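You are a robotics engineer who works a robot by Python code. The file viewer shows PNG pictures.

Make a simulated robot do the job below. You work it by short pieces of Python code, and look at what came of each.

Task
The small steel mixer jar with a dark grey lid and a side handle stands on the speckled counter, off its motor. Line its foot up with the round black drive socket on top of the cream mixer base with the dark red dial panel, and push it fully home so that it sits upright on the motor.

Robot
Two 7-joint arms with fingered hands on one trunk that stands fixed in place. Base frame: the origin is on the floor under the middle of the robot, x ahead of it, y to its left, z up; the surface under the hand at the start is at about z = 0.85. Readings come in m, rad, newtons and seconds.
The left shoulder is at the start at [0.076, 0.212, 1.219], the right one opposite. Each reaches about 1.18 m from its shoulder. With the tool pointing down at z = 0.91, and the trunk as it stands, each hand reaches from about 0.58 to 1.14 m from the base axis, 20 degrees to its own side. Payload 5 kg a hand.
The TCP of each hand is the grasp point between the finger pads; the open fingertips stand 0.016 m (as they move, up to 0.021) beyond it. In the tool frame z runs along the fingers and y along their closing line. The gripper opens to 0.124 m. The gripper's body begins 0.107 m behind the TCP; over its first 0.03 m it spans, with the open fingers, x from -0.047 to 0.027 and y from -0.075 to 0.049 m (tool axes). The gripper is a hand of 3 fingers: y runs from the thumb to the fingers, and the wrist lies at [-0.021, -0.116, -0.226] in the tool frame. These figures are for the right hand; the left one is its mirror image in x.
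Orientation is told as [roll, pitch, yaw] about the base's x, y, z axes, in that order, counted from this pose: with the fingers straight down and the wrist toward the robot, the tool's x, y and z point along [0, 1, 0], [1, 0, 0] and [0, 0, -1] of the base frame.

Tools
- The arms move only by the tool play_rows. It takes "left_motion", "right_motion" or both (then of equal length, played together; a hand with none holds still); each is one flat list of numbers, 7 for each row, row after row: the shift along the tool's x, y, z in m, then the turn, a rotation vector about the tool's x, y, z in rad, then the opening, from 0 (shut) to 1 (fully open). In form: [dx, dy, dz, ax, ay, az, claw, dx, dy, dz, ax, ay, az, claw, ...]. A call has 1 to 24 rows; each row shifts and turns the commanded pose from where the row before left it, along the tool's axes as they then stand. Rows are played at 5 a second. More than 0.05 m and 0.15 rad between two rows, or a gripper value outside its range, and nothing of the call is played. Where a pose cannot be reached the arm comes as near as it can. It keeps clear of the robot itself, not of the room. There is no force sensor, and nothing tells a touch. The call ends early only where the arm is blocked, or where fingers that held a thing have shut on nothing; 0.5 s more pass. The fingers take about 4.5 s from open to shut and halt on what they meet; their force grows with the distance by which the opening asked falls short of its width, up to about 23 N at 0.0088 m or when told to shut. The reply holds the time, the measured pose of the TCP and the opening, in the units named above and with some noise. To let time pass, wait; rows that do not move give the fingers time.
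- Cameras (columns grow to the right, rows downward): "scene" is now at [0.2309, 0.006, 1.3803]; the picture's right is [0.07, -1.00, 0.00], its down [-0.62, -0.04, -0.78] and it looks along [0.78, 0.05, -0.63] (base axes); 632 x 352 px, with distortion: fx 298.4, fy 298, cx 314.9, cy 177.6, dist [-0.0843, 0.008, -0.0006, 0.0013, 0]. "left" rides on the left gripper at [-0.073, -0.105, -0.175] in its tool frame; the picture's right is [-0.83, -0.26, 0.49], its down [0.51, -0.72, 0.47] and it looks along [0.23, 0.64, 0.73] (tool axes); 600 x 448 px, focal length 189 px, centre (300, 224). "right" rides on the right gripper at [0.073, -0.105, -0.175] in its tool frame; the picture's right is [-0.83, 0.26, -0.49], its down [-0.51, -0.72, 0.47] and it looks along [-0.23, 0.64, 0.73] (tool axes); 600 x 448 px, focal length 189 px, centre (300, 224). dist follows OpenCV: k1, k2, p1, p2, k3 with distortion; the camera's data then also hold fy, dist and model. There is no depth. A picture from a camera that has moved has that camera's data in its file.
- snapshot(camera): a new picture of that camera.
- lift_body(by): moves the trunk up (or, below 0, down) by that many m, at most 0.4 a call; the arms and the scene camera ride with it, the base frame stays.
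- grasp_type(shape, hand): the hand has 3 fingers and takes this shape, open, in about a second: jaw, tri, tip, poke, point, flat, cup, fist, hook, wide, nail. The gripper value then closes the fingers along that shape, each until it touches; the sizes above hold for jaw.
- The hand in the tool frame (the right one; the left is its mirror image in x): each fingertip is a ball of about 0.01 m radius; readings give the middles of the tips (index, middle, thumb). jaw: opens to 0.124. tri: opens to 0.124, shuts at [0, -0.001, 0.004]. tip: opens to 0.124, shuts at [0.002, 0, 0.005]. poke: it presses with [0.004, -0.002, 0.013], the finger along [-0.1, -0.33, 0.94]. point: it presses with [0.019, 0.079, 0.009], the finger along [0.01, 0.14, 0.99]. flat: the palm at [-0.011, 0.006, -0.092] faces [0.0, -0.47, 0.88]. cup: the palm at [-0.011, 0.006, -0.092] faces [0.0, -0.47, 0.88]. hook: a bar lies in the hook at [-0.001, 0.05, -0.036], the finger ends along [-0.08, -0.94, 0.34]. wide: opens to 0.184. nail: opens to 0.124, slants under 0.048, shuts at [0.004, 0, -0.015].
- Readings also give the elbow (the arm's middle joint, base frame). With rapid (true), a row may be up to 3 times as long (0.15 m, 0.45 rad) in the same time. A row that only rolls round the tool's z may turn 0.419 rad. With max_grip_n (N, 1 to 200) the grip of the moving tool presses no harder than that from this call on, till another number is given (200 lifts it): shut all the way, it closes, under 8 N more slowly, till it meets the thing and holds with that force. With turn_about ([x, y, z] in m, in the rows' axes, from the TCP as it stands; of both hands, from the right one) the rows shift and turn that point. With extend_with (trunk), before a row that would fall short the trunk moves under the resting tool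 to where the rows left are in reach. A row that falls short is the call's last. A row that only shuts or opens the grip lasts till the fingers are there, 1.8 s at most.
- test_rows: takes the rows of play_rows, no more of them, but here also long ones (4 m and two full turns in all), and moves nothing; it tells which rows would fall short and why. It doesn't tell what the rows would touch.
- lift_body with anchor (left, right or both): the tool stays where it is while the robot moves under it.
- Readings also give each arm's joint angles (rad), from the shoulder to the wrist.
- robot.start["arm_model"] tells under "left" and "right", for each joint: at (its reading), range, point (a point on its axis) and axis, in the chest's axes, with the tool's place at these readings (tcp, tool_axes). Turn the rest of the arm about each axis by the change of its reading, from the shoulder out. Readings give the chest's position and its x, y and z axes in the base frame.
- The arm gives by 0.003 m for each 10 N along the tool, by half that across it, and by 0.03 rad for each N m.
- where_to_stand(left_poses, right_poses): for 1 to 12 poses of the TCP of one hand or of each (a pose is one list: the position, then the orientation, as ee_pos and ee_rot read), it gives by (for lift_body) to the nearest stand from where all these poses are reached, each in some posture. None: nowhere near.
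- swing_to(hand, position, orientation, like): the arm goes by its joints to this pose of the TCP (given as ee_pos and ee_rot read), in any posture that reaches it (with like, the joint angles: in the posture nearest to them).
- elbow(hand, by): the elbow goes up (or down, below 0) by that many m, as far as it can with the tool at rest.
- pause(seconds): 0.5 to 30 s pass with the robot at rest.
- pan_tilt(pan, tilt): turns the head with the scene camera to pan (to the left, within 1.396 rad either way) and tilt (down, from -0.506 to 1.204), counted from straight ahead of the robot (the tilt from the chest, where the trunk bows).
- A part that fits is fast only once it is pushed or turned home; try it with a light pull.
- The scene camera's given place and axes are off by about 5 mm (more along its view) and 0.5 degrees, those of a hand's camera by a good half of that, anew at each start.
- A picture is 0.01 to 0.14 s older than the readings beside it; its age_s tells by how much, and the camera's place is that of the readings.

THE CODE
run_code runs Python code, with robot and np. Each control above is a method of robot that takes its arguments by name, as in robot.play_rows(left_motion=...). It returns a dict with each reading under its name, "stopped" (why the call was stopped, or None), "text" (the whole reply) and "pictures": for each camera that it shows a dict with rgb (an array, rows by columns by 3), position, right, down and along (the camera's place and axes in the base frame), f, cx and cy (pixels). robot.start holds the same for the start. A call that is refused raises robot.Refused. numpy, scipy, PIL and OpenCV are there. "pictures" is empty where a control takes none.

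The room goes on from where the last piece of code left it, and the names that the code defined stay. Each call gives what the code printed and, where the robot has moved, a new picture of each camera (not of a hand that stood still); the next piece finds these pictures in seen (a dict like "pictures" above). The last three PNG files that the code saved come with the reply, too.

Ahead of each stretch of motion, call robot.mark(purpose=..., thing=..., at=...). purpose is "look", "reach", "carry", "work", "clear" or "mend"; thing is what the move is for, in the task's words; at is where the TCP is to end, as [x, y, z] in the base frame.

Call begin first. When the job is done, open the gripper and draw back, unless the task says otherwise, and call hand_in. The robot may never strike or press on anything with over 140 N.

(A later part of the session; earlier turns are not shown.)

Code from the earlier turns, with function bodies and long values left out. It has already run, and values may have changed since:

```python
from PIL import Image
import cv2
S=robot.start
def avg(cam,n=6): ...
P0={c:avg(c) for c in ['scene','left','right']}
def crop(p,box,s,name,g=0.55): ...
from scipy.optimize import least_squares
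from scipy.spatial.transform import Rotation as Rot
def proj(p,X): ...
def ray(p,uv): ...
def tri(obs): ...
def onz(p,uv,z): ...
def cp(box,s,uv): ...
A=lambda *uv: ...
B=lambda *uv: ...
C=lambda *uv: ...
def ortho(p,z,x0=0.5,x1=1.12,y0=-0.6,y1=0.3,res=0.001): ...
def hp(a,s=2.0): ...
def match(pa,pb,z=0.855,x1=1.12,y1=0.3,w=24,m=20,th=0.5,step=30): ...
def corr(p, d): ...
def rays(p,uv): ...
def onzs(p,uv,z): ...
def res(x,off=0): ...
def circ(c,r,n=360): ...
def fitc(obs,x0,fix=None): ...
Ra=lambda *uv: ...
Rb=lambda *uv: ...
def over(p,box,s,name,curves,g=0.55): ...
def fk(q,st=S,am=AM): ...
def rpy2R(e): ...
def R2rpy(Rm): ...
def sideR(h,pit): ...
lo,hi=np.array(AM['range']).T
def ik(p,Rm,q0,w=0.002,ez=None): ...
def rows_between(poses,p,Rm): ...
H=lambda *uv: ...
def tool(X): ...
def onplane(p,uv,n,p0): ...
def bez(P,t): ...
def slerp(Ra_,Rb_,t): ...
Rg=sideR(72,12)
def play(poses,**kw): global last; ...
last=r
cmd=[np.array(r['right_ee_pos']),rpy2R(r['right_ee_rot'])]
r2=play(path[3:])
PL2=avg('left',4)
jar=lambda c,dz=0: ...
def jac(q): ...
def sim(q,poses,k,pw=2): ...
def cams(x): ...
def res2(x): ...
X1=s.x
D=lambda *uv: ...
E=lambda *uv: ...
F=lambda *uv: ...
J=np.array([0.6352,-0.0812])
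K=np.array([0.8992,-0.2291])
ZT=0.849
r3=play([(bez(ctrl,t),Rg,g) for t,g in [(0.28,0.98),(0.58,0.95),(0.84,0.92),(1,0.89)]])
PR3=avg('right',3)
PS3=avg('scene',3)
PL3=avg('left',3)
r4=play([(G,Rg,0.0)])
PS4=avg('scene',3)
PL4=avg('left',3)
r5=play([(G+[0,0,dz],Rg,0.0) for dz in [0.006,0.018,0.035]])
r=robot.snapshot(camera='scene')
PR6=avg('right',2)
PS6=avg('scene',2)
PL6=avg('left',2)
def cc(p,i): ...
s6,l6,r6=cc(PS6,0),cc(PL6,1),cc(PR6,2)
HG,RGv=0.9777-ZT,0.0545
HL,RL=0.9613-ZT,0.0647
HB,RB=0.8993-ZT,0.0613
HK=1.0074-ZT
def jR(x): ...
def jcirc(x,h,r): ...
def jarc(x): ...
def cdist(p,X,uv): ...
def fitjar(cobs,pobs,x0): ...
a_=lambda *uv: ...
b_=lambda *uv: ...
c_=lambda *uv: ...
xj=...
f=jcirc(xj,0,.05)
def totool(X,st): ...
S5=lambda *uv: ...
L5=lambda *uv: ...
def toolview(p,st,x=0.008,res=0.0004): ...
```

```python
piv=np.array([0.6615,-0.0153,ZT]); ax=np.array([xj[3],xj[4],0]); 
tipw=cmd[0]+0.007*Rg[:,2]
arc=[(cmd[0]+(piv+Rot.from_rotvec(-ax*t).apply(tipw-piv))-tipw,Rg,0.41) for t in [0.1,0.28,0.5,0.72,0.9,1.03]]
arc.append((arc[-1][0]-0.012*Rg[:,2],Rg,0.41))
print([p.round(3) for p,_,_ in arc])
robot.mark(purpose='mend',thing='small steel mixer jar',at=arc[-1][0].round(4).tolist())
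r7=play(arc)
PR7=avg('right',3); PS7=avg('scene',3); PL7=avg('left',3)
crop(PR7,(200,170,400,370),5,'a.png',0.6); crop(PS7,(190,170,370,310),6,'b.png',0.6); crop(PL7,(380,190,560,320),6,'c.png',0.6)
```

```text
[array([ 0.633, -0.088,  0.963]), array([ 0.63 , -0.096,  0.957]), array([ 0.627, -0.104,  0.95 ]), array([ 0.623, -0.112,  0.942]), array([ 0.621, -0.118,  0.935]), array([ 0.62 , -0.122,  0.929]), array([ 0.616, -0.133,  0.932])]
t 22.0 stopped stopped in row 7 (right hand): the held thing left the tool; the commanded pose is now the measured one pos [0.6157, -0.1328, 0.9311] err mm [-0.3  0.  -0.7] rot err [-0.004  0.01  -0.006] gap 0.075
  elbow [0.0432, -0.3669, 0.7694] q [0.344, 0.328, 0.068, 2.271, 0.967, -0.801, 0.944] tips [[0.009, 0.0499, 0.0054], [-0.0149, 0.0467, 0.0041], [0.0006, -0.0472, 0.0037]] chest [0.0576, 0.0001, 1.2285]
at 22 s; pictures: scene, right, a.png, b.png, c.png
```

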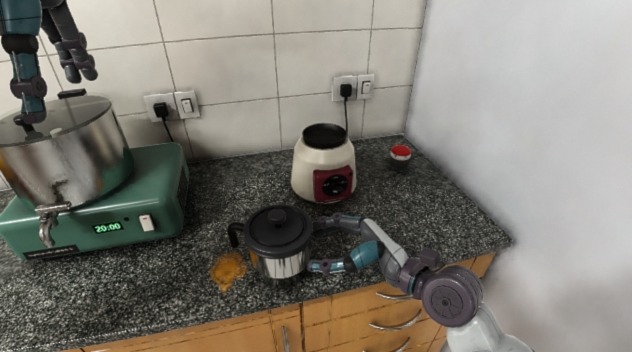

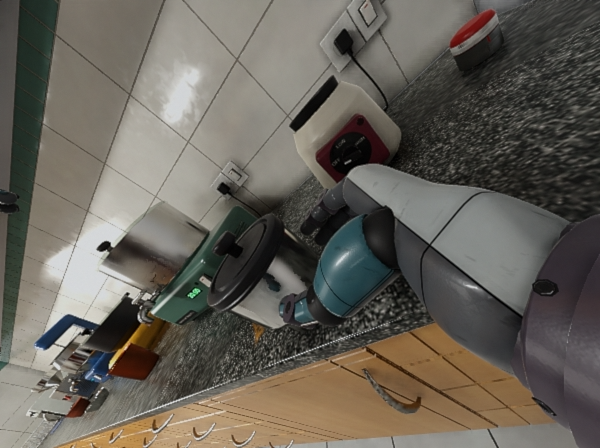

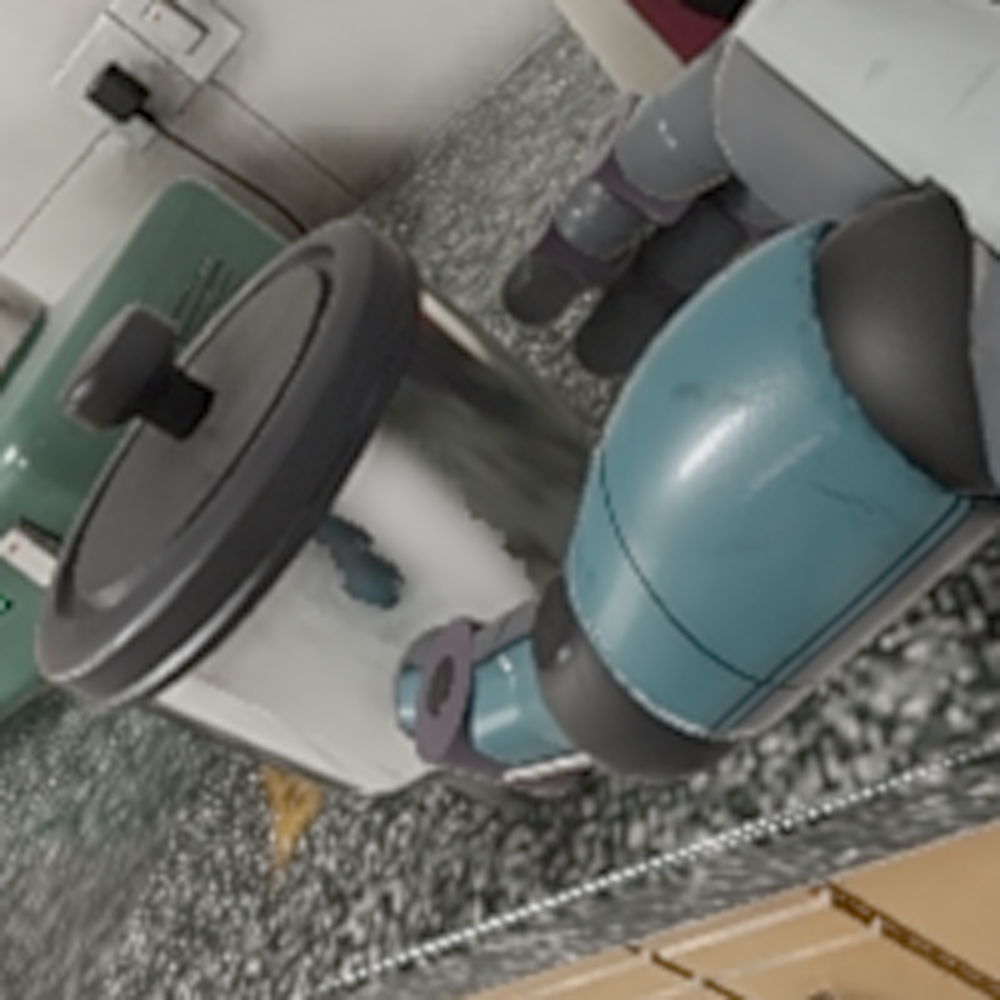

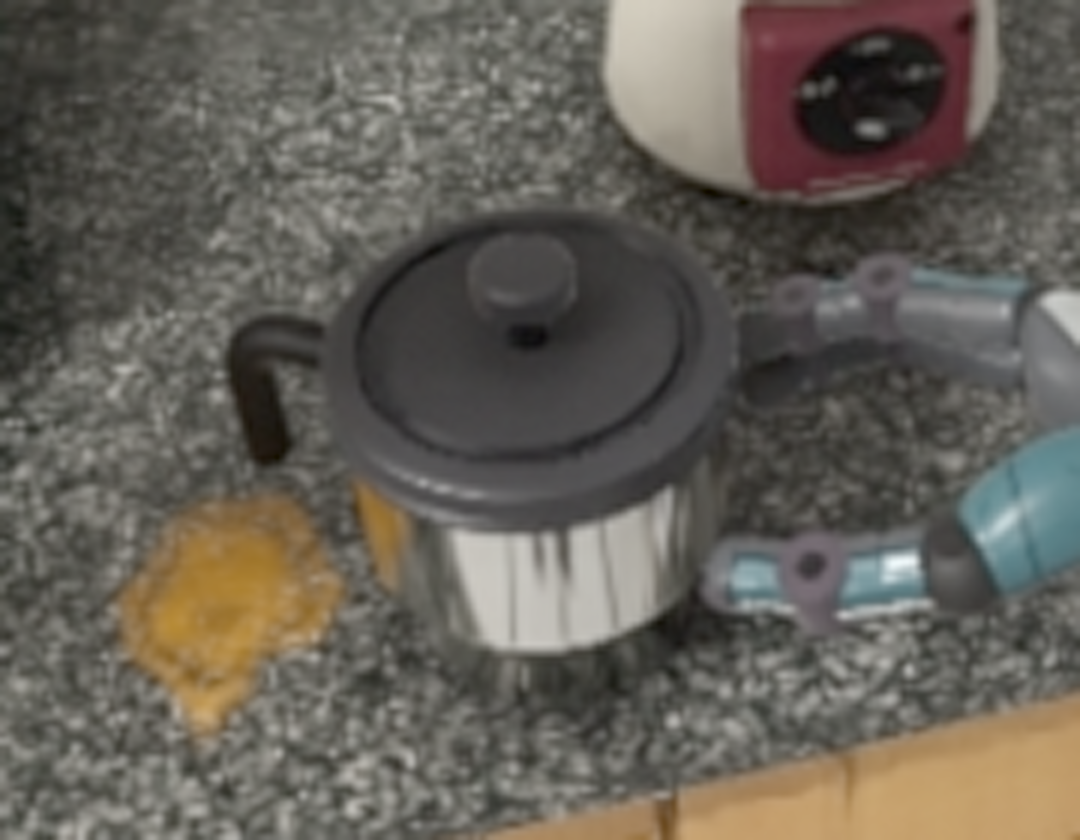

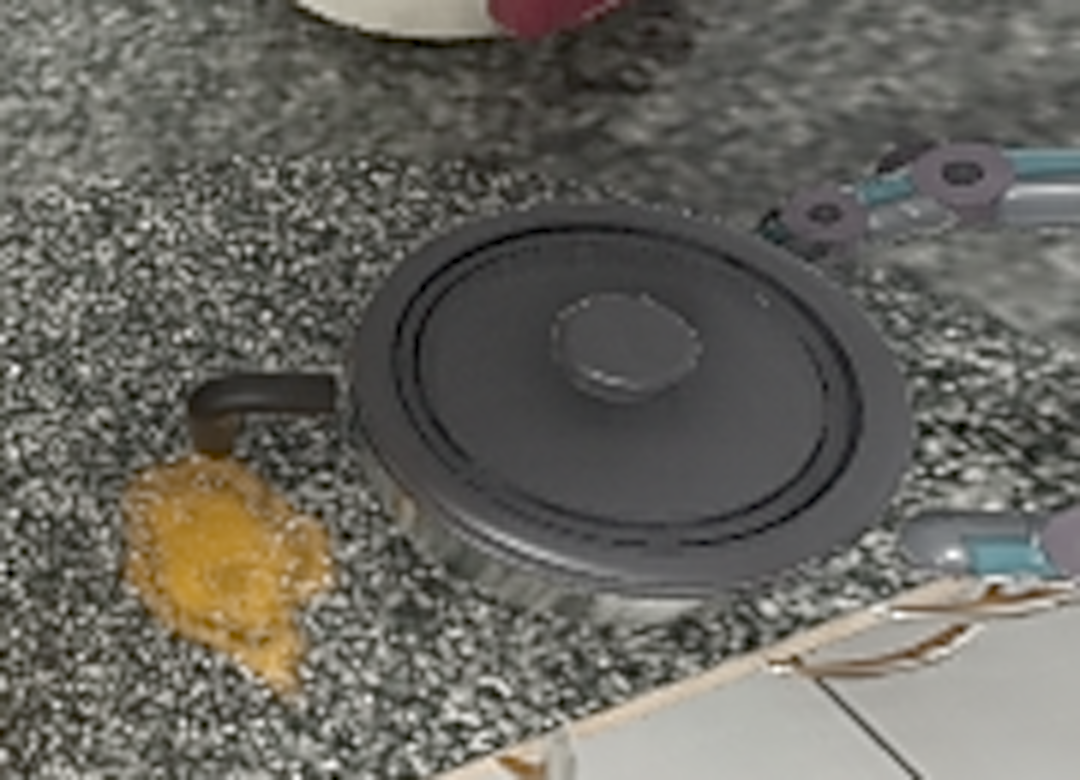

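```python
s7,l7,r7c=cc(PS7,0),cc(PL7,1),cc(PR7,2)
cmd=[np.array(r7['right_ee_pos']),rpy2R(r7['right_ee_rot'])]
xj=fitjar([(l7,HG,RGv,[c_(*u) for u in [(393,360),(420,290),(490,243),(590,226),(700,245),(800,300)]]),
 (s7,HL,RL,[b_(*u) for u in [(440,524),(510,532),(590,522),(660,492)]]),
 (s7,HB,RB,[b_(*u) for u in [(480,645),(540,654),(610,640),(670,605)]]),
 (r7c,HL,RL,[a_(*u) for u in [(155,695),(260,608),(350,475),(410,345)]])],
 [(s7,HK,b_(522,264)),(l7,HK,c_(627,342)),(r7c,HK,a_(102,358))],np.array([.643,-.062,.85,0,0]))
print(tri([(s7,b_(522,264)),(l7,c_(627,342)),(r7c,a_(102,358))]))
def sideview(p,c,w=0.08,z0=0.0,z1=0.17,res=0.0002,g=0.5,step=0.01):
    d=np.array([c[0],c[1],0])-p['position']*[1,1,0];d/=np.linalg.norm(d);u=np.array([d[1],-d[0],0])
    zs=np.arange(z1,z0,-res);us=np.arange(-w,w,res);Z,U=np.meshgrid(zs,us,indexing='ij')
    X=np.array(c)+U.ravel()[:,None]*u+Z.ravel()[:,None]*[0,0,1]
    uv=proj(p,X).reshape(*Z.shape,2).astype(np.float32)
    a=cv2.remap(np.asarray(p['rgb']).astype(np.float32),uv[...,0],uv[...,1],cv2.INTER_CUBIC).clip(0,255)
    a=(255*(a/255)**g).astype(np.uint8).copy()
    for y in np.arange(-30,31)*step:
        for z in np.arange(-30,31)*step: cv2.circle(a,(int(round((y+w)/res)),int(round((z1-z)/res))),2 if abs(y)<1e-6 or abs(z/0.05-round(z/0.05))<1e-6 else 1,(255,0,0),-1)
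    return a
Image.fromarray(sideview(cc(PR3,2),[*J,ZT],w=0.04,z0=0.11,z1=0.17,res=0.0001)).save('a.png')
Image.fromarray(sideview(r7c,[*xj[:2],ZT],w=0.04,z0=0.11,z1=0.17,res=0.0001)).save('b.png')
```

```text
jar [ 0.6407 -0.0649  0.8477 -0.016   0.0031] tilt 0.9 axis [0.003 0.016 1.   ] rms 0.32
(array([ 0.6413, -0.0626,  1.0066]), [array([-0. ,  0.6]), array([-0.2, -0. ]), array([-0.2, -0.8])])
at 22 s; pictures: a.png, b.png
```

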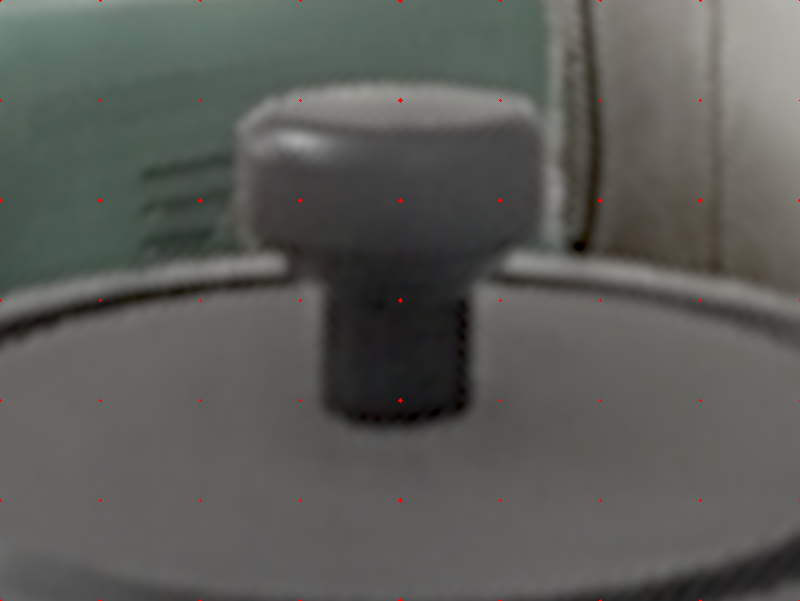

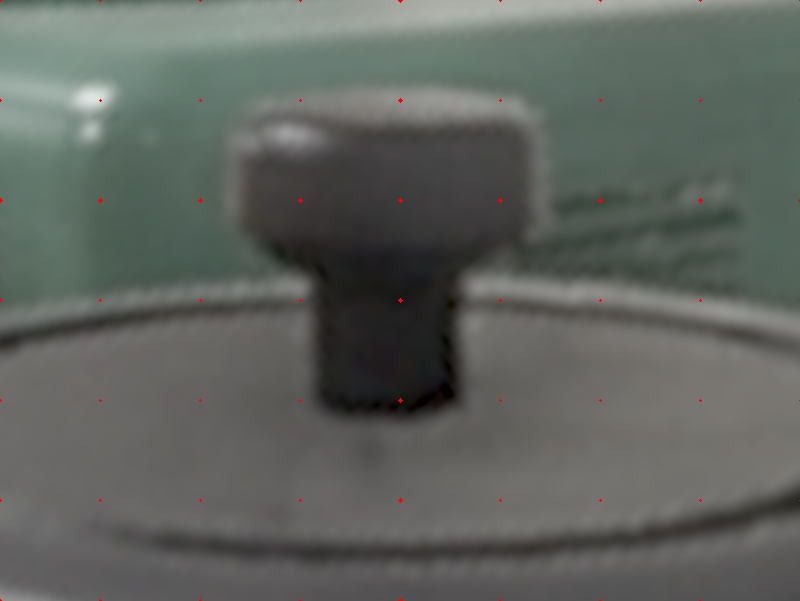

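```python
J2=np.array([0.641,-0.0632])
AL=S['arm_model']['left']
def downR(yaw): return rpy2R([0,0,np.radians(yaw)])
def ikL(p,Rm,q0,w=0.002):
    def f(q):
        a,b,pts=fk(q,S,AL); return np.concatenate([a-p,0.3*Rot.from_matrix(b@Rm.T).as_rotvec(),w*(q-q0)])
    s=least_squares(f,np.clip(q0,lo+1e-4,hi-1e-4),bounds=(lo,hi)); return s.x,np.linalg.norm(s.fun[:6])
cl=[np.array(r7['left_ee_pos']),rpy2R(r7['left_ee_rot'])]; print(cl[0])
for y1,y2 in [(-25,-35),(-45,-45),(-45,-30)]:
    Rj,Rk=downR(y1),downR(y2)
    poses=[([.641,.06,1.18],downR(y1/2),.5),([*J2,1.05],Rj,.5),([*J2,.995],Rj,.5),([*J2,1.08],Rj,.5),([*(J2+.3*(K-J2)),1.18],Rj,.5),([*(J2+.65*(K-J2)),1.2],Rk,.5),([*K,1.2],Rk,.5),([*K,1.145],Rk,.5),([*K,1.24],Rk,.5)]
    print(y1,y2,robot.test_rows(left_motion=rows_between(poses,*cl))['text'])
    q=np.array(r7['left_joint angles'])
    for p,Rm,_ in poses:
        q,e=ikL(np.array(p),Rm,q);pts=fk(q,S,AL)[2];print('   ',q.round(2),round(e,4),'elb',pts[3].round(2),'wr',pts[5].round(2))
print('pot rim',tri([(cc(P0['scene'],0),(158,66)),(cc(PR3,2),(103,241))]))
```

```text
[0.6407 0.184  1.2745]
-25 -35 every row is in reach
left fingertips at the last pose, as now bent (base frame): [[0.953, -0.276, 1.236], [0.967, -0.256, 1.235], [0.841, -0.187, 1.238]]
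    [ 1.87  0.62 -0.87  2.14  1.1  -1.88  1.01] 0.0 elb [0.48 0.47 1.16] wr [0.53 0.11 1.41]
    [ 1.72  0.47 -1.06  2.11  0.9  -1.67  0.94] 0.0 elb [0.5  0.4  1.09] wr [0.55 0.01 1.28]
    [ 1.65  0.49 -1.11  2.12  0.82 -1.61  0.94] 0.0 elb [0.48 0.41 1.06] wr [0.55 0.01 1.22]
    [ 1.77  0.46 -1.03  2.1   0.94 -1.71  0.94] 0.0 elb [0.5 0.4 1.1] wr [0.55 0.01 1.31]
    [ 1.94  0.3  -0.99  1.79  1.01 -1.72  0.82] 0.0 elb [0.54 0.32 1.18] wr [ 0.62 -0.04  1.41]
    [ 2.    0.15 -0.99  1.42  1.05 -1.55  0.49] 0.0 elb [0.55 0.25 1.2 ] wr [ 0.73 -0.09  1.43]
    [ 2.08 -0.05 -1.01  0.97  1.04 -1.41  0.3 ] 0.0 elb [0.55 0.16 1.24] wr [ 0.82 -0.15  1.43]
    [ 2.01 -0.02 -1.04  1.03  1.01 -1.37  0.32] 0.0 elb [0.55 0.17 1.21] wr [ 0.82 -0.15  1.37]
    [ 2.14 -0.07 -0.99  0.9   1.06 -1.44  0.27] 0.0 elb [0.55 0.15 1.27] wr [ 0.82 -0.15  1.47]
-45 -45 every row is in reach
left fingertips at the last pose, as now bent (base frame): [[0.944, -0.285, 1.236], [0.961, -0.267, 1.235], [0.849, -0.177, 1.238]]
    [ 1.84  0.64 -0.83  2.13  1.16 -1.79  0.83] 0.0 elb [0.47 0.48 1.15] wr [0.54 0.12 1.41]
    [ 1.68  0.5  -0.99  2.07  1.06 -1.52  0.56] 0.0 elb [0.48 0.42 1.07] wr [0.57 0.03 1.28]
    [ 1.6   0.52 -1.03  2.08  0.98 -1.46  0.55] 0.0 elb [0.47 0.42 1.04] wr [0.57 0.03 1.22]
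    [ 1.72  0.49 -0.97  2.06  1.1  -1.56  0.57] 0.0 elb [0.49 0.41 1.09] wr [0.57 0.03 1.31]
    [ 1.9   0.32 -0.94  1.74  1.17 -1.59  0.46] 0.0 elb [0.54 0.34 1.16] wr [ 0.65 -0.02  1.41]
    [ 1.99  0.15 -0.97  1.39  1.14 -1.51  0.3 ] 0.0 elb [0.55 0.26 1.2 ] wr [ 0.74 -0.07  1.43]
    [ 2.08 -0.05 -0.99  0.92  1.13 -1.39  0.09] 0.0 elb [0.55 0.16 1.24] wr [ 0.83 -0.13  1.43]
    [ 2.   -0.03 -1.01  0.98  1.1  -1.34  0.11] 0.0 elb [0.55 0.17 1.21] wr [ 0.83 -0.13  1.37]
    [ 2.14 -0.08 -0.97  0.85  1.16 -1.41  0.07] 0.0 elb [0.55 0.15 1.27] wr [ 0.83 -0.13  1.47]
-45 -30 every row is in reach
left fingertips at the last pose, as now bent (base frame): [[0.957, -0.272, 1.236], [0.969, -0.25, 1.235], [0.837, -0.192, 1.238]]
    [ 1.84  0.64 -0.83  2.13  1.16 -1.79  0.83] 0.0 elb [0.47 0.48 1.15] wr [0.54 0.12 1.41]
    [ 1.68  0.5  -0.99  2.07  1.06 -1.52  0.56] 0.0 elb [0.48 0.42 1.07] wr [0.57 0.03 1.28]
    [ 1.6   0.52 -1.03  2.08  0.98 -1.46  0.55] 0.0 elb [0.47 0.42 1.04] wr [0.57 0.03 1.22]
    [ 1.72  0.49 -0.97  2.06  1.1  -1.56  0.57] 0.0 elb [0.49 0.41 1.09] wr [0.57 0.03 1.31]
    [ 1.9   0.32 -0.94  1.74  1.17 -1.59  0.46] 0.0 elb [0.54 0.34 1.16] wr [ 0.65 -0.02  1.41]
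    [ 2.01  0.15 -1.01  1.43  1.01 -1.58  0.58] 0.0 elb [0.55 0.25 1.21] wr [ 0.72 -0.09  1.43]
    [ 2.09 -0.05 -1.03  0.98  1.   -1.43  0.4 ] 0.0 elb [0.55 0.16 1.24] wr [ 0.81 -0.15  1.43]
    [ 2.01 -0.02 -1.06  1.04  0.97 -1.39  0.43] 0.0 elb [0.55 0.17 1.21] wr [ 0.81 -0.15  1.37]
    [ 2.14 -0.07 -1.01  0.92  1.02 -1.45  0.37] 0.0 elb [0.55 0.15 1.27] wr [ 0.81 -0.15  1.47]
pot rim (array([0.8208, 0.3704, 1.179 ]), [array([-0.4,  0.7]), array([-0.1, -0.6])])
at 22 s; pictures: scene
```

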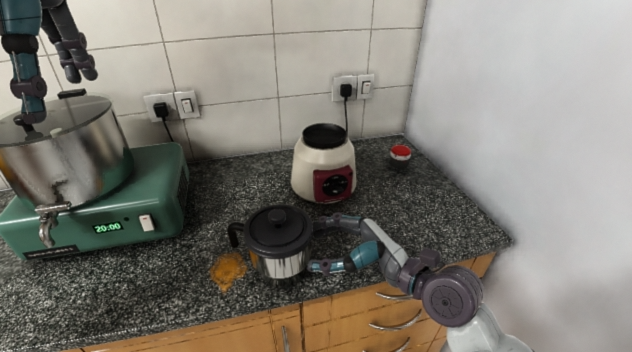

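```python
def playL(poses,right=None,**kw):
    global last
    a=dict(left_motion=rows_between(poses,*cl))
    if right: a['right_motion']=rows_between(right,*cmd)
    r=robot.play_rows(**a,**kw); last=r
    cl[0]=np.array(poses[-1][0],float);cl[1]=poses[-1][1].copy()
    if right: cmd[0]=np.array(right[-1][0],float);cmd[1]=right[-1][1].copy()
    Rm=rpy2R(r['left_ee_rot'])
    print('t',r['time_s'],'stopped',r['stopped'],'pos',r['left_ee_pos'],'err mm',((np.array(r['left_ee_pos'])-cl[0])*1000).round(1),'rot err',Rot.from_matrix(Rm@cl[1].T).as_rotvec().round(3),'gap',r['left_finger_gap'])
    print('  elbow',r['left_elbow'],'q',r['left_joint angles'],'tips',r['left_fingertips'],'chest',r['chest position'],'R elbow',r['right_elbow'])
    if r['stopped'] and 'measured' in r['stopped']: cl[0]=np.array(r['left_ee_pos']);cl[1]=Rm
    return r
RL_=downR(-30)
GK=np.array([*J2,0.995])-RL_@[0.003,0.001,0]
top=GK+[0,0,0.04]
pa,Ra0=cl[0].copy(),cl[1].copy()
ctrl=[pa,top+[0,0.03,0.12],top]
n=12
ease=lambda u:0.55*u+0.45*(3*u*u-2*u**3)
ts=[ease((i+1)/n) for i in range(n)]
lp=[(bez(ctrl,t),slerp(Ra0,RL_,t),1-0.52*min(1,(i+1)/9)) for i,t in enumerate(ts)]
rp0=cmd[0].copy()
rp=[(rp0-0.06*Rg[:,2]*min(1,(i+1)/4),cmd[1],0.41) for i in range(n)]
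a=np.array(rows_between(lp,*cl)).reshape(-1,7);print(np.linalg.norm(a[:,:3],axis=1).round(3))
robot.mark(purpose='reach',thing='small steel mixer jar',at=GK.round(4).tolist())
r8=playL(lp,rp)
PR8=avg('right',3); PS8=avg('scene',3); PL8=avg('left',3)
over(cc(PL8,1),(200,180,480,448),4,'a.png',jarc(np.array([*J2,ZT,0,0])))
over(cc(PR8,2),(130,180,330,350),5,'b.png',jarc(np.array([*J2,ZT,0,0])))
print(proj(cc(PR8,2),[[.82,-.15,1.55],[1.13,-.15,1.55]]))
```

```text
[0.027 0.033 0.037 0.039 0.038 0.037 0.034 0.03  0.026 0.022 0.018 0.014]
t 24.9 stopped None pos [0.6381, -0.0633, 1.0346] err mm [-0.5  2.  -0.4] rot err [0.005 0.001 0.004] gap 0.059
  elbow [0.4946, 0.4368, 1.1505] q [1.881, 0.562, -1.267, 2.115, 1.0, -1.464, 0.963] tips [[-0.0082, 0.0389, 0.0054], [0.0145, 0.0392, 0.0049], [-0.0002, -0.0394, 0.0045]] chest [0.0578, 0.0006, 1.2283] R elbow [0.016, -0.4143, 0.7853]
[[-182.2240892  -238.06762772]
 [ 109.47903233  -43.4903343 ]]
at 25 s; pictures: scene, right, left, a.png, b.png
```

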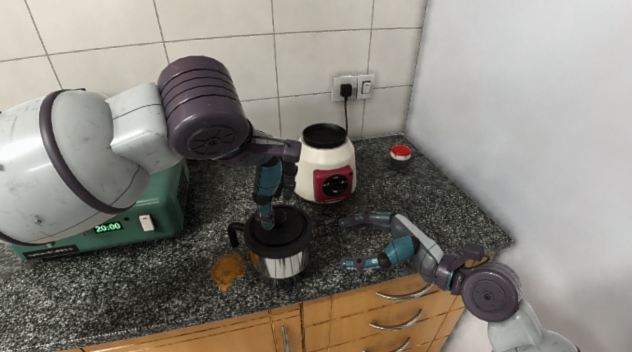

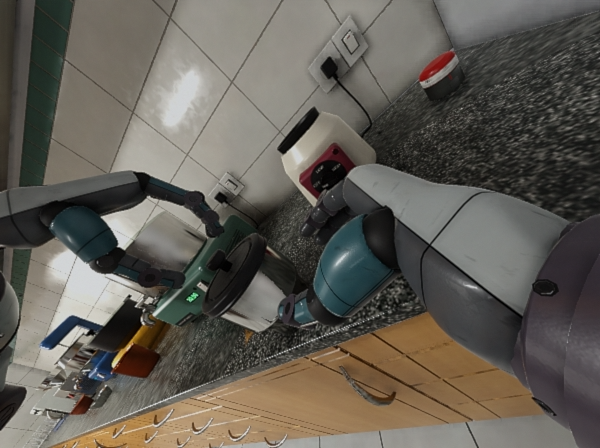

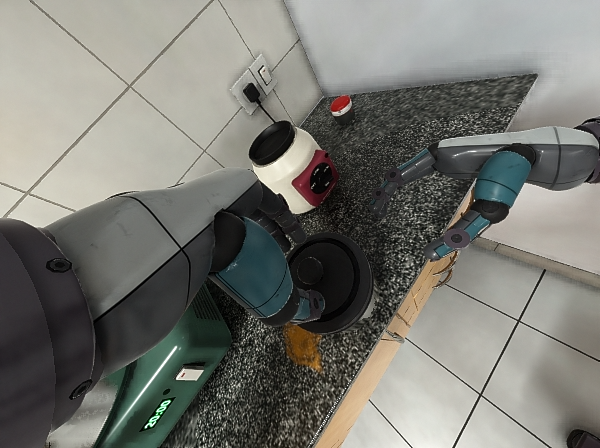

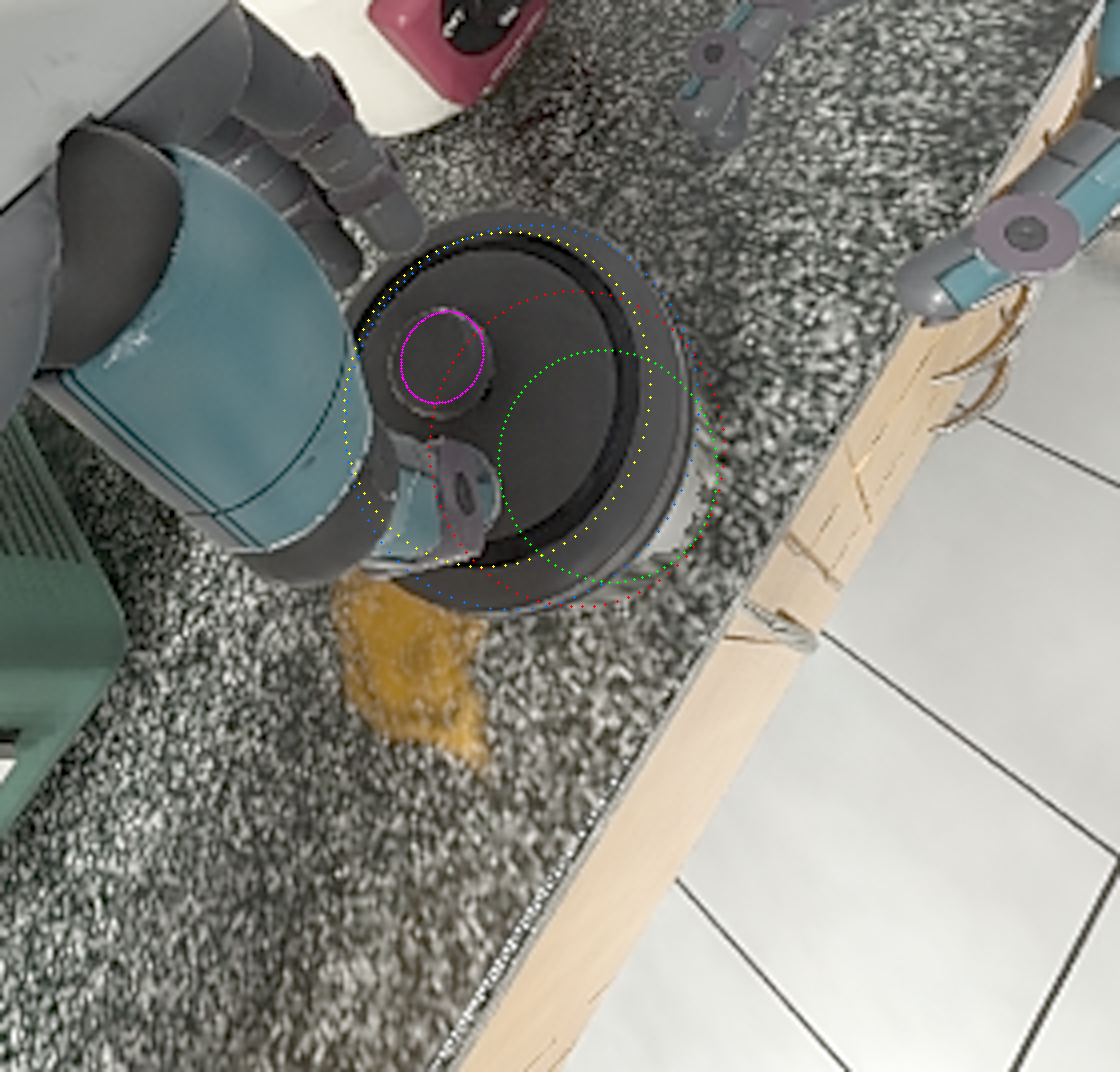

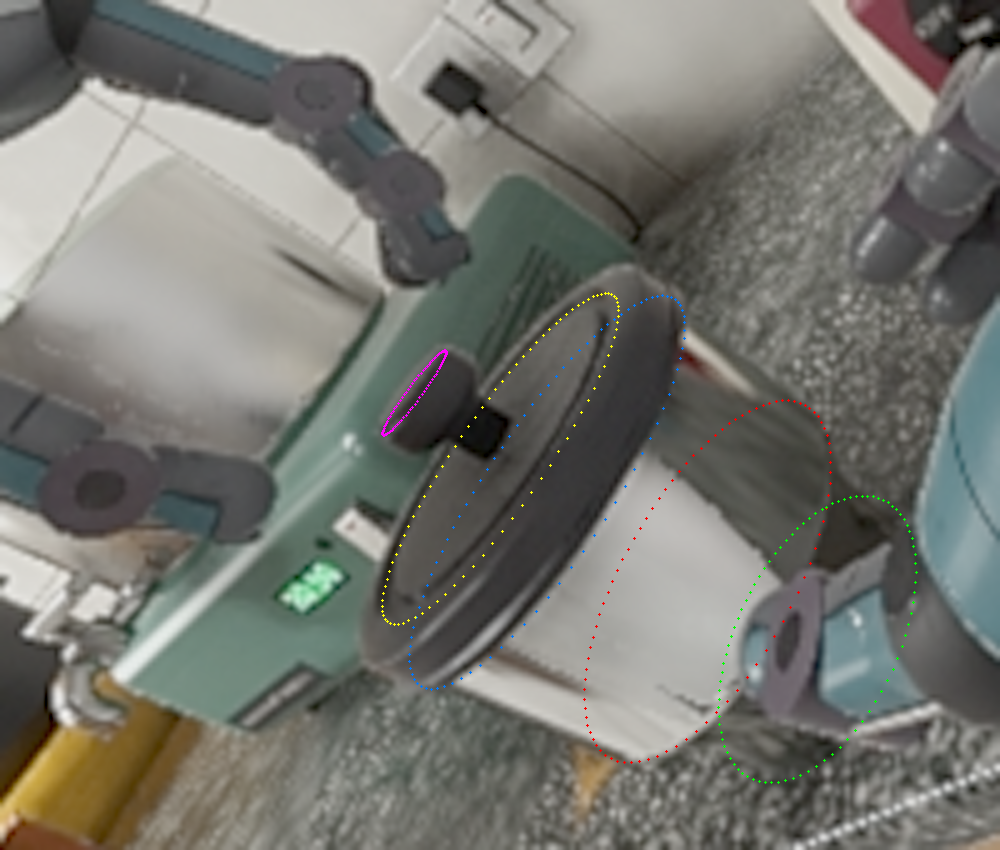

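```python
cl[0]+=[-0.0003,0.002,-0.0003]
r9=playL([(GK+[0,0,0.022],RL_,0.46),(GK+[0,0,0.007],RL_,0.44),(GK,RL_,0.40),(GK,RL_,0.0)])
def look(tag=None):
    global PRn,PSn,PLn
    PRn=avg('right',3); PSn=avg('scene',3); PLn=avg('left',3); return PRn,PSn,PLn
V9=look()
crop(PRn,(130,180,330,350),5,'a.png',0.55); crop(PLn,(200,180,420,400),4,'b.png',0.55)
```

```text
t 28.6 stopped None pos [0.6388, -0.0666, 0.9953] err mm [ 0.2 -1.3  0.3] rot err [0.008 0.012 0.005] gap 0.0165
  elbow [0.4912, 0.4355, 1.1256] q [1.827, 0.56, -1.295, 2.108, 0.944, -1.436, 0.962] tips [[-0.0088, 0.0175, 0.0037], [0.0161, 0.0173, 0.0045], [0.0008, -0.0164, 0.0038]] chest [0.0575, 0.0005, 1.2283] R elbow [0.016, -0.4143, 0.7853]
at 29 s; pictures: scene, left, a.png, b.png
```

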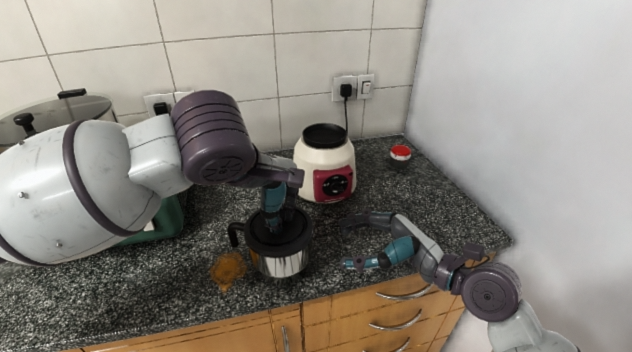

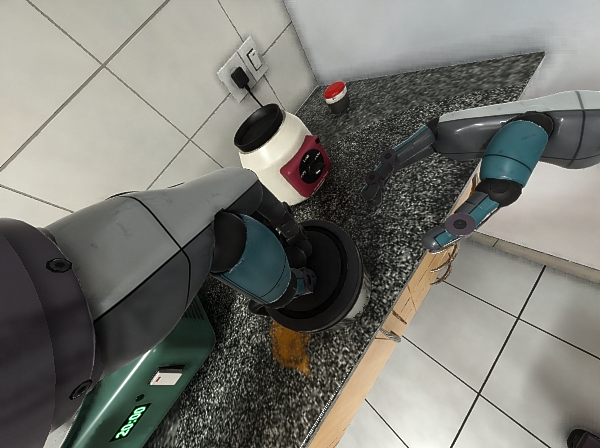

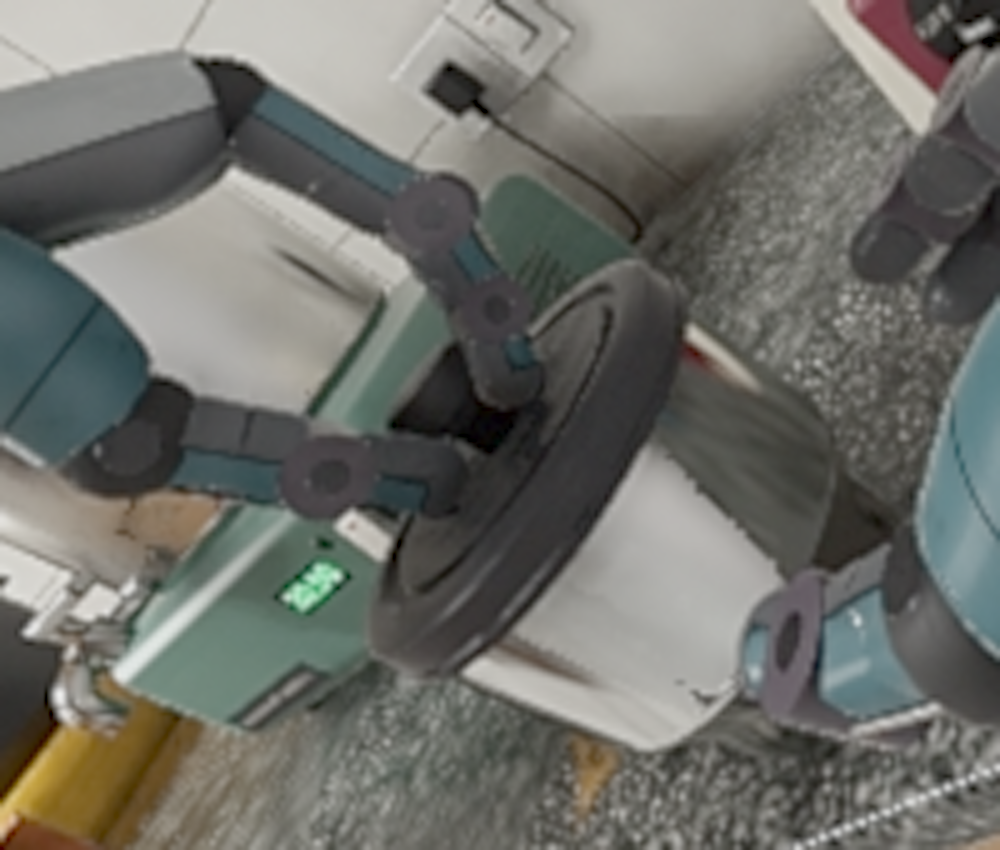

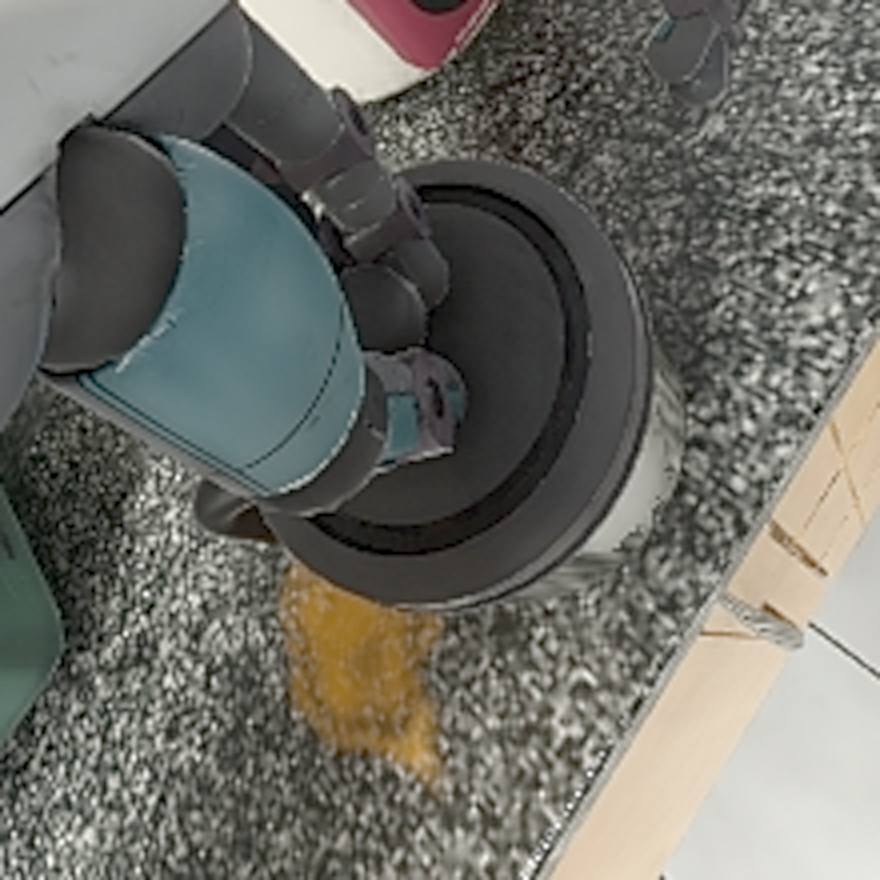

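```python
robot.mark(purpose='carry',thing='small steel mixer jar',at=[0.897,-0.231,1.16])
r10=playL([(GK+[0,0,0.004],RL_,0),(GK+[0,0,0.011],RL_,0)])
V10=look()
Image.fromarray(np.hstack([sideview(cc(V9[0],2),[*J2,ZT],z0=-0.02,z1=0.18,res=0.00025),sideview(cc(V10[0],2),[*J2,ZT],z0=-0.02,z1=0.18,res=0.00025)])).save('a.png')
Image.fromarray(np.hstack([sideview(cc(V9[1],0),[*J2,ZT],z0=-0.08,z1=0.2,res=0.0003),sideview(cc(V10[1],0),[*J2,ZT],z0=-0.08,z1=0.2,res=0.0003)])).save('b.png')
crop(PLn,(200,180,420,400),4,'c.png',0.55)
```

```text
t 29.5 stopped None pos [0.6391, -0.067, 1.0073] err mm [ 0.5 -1.7  1.3] rot err [0.003 0.004 0.003] gap 0.0165
  elbow [0.4914, 0.4374, 1.1268] q [1.836, 0.559, -1.283, 2.114, 0.949, -1.445, 0.965] tips [[-0.0088, 0.0175, 0.0037], [0.0161, 0.0173, 0.0045], [0.0008, -0.0164, 0.0038]] chest [0.058, 0.0003, 1.2283] R elbow [0.016, -0.4143, 0.7853]
at 30 s; pictures: scene, left, a.png, b.png, c.png
```

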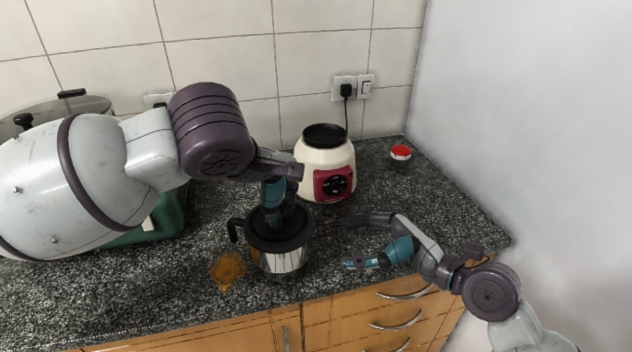

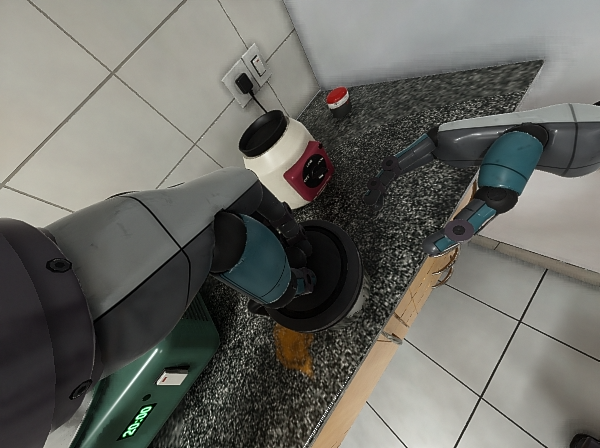

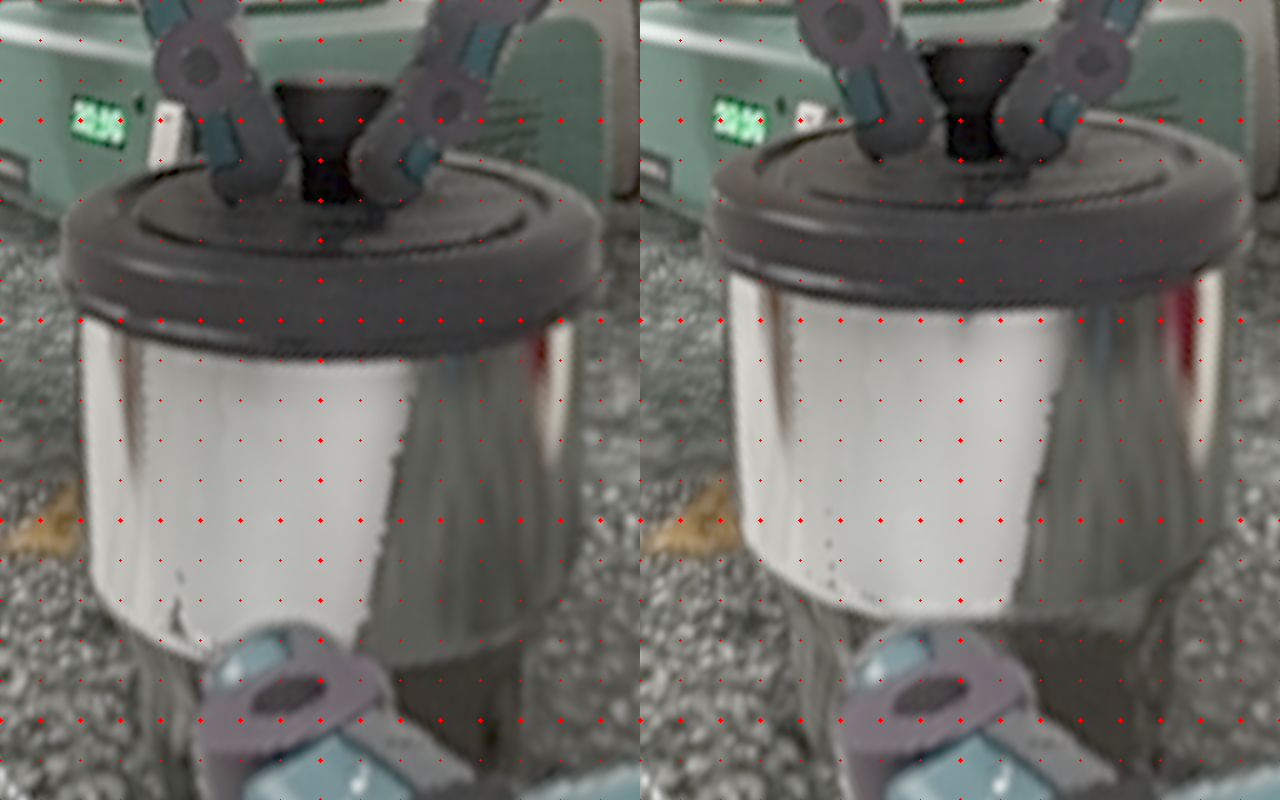

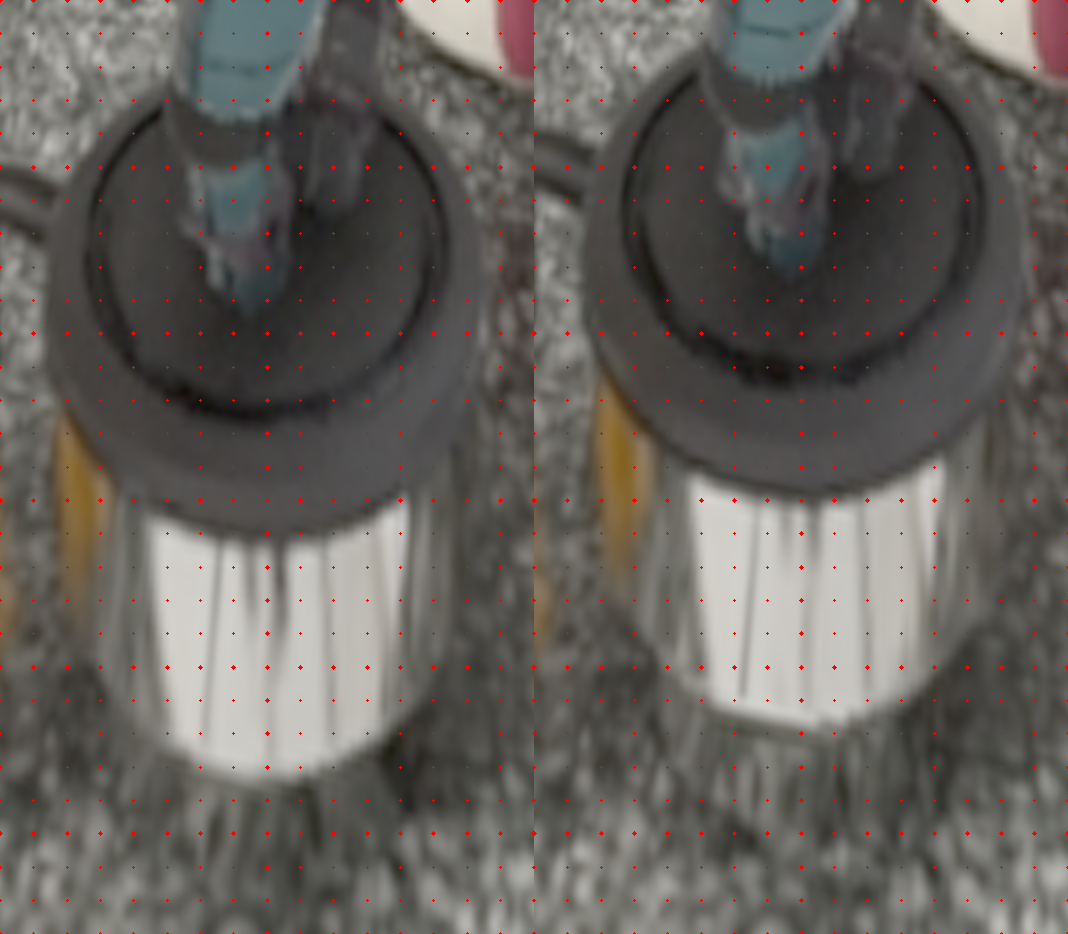

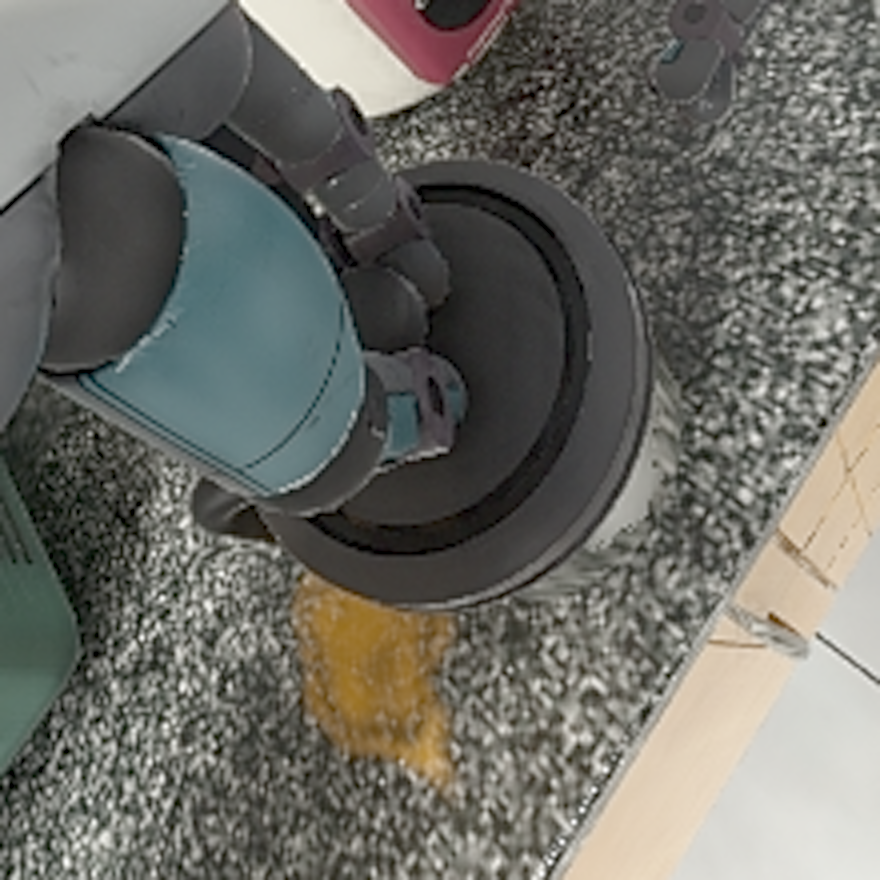

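```python
off=GK[:2]-J2
HOV=np.array([*(K+off),1.187])
pa=cl[0].copy(); d=HOV-pa
ctrl=[pa,pa+[0,0,0.16],[*(pa[:2]+0.45*d[:2]),1.235],HOV]
u=np.linspace(0,1,400);pts=np.array([bez(ctrl,t) for t in u]);sl=np.r_[0,np.cumsum(np.linalg.norm(np.diff(pts,axis=0),axis=1))]
n=18; e2=lambda u:0.25*u+0.75*(3*u*u-2*u**3)
lp=[(bez(ctrl,np.interp(e2((i+1)/n)*sl[-1],sl,u)),RL_,0) for i in range(n)]
ok=True
for p,_,_ in lp:
    dist=np.linalg.norm(p[:2]-off-K); fz=p[2]-0.146
    if dist<0.21 and fz<1.03: print('low',dist,fz); ok=ok and (dist>0.17 and fz>0.99)
if ok:
    r11=playL(lp)
    V11=look()
    Image.fromarray(np.hstack([sideview(cc(V11[i],k),[*K,1.0],w=0.09,z0=-0.04,z1=0.21,res=0.0003) for i,k in [(0,2),(1,0)]])).save('a.png')
    crop(PLn,(200,180,420,400),4,'b.png',0.55)
```

```text
t 33.7 stopped None pos [0.8971, -0.233, 1.1865] err mm [ 0.3 -1.8 -0.5] rot err [-0.002  0.     0.002] gap 0.0163
  elbow [0.5536, 0.1767, 1.2684] q [2.142, -0.002, -1.206, 1.011, 1.143, -1.337, 0.464] tips [[-0.0094, 0.0184, 0.0034], [0.0147, 0.0183, 0.0037], [-0.0008, -0.0166, 0.0029]] chest [0.0588, 0.001, 1.23] R elbow [0.0181, -0.413, 0.7902]
at 34 s; pictures: scene, left, a.png, b.png
```

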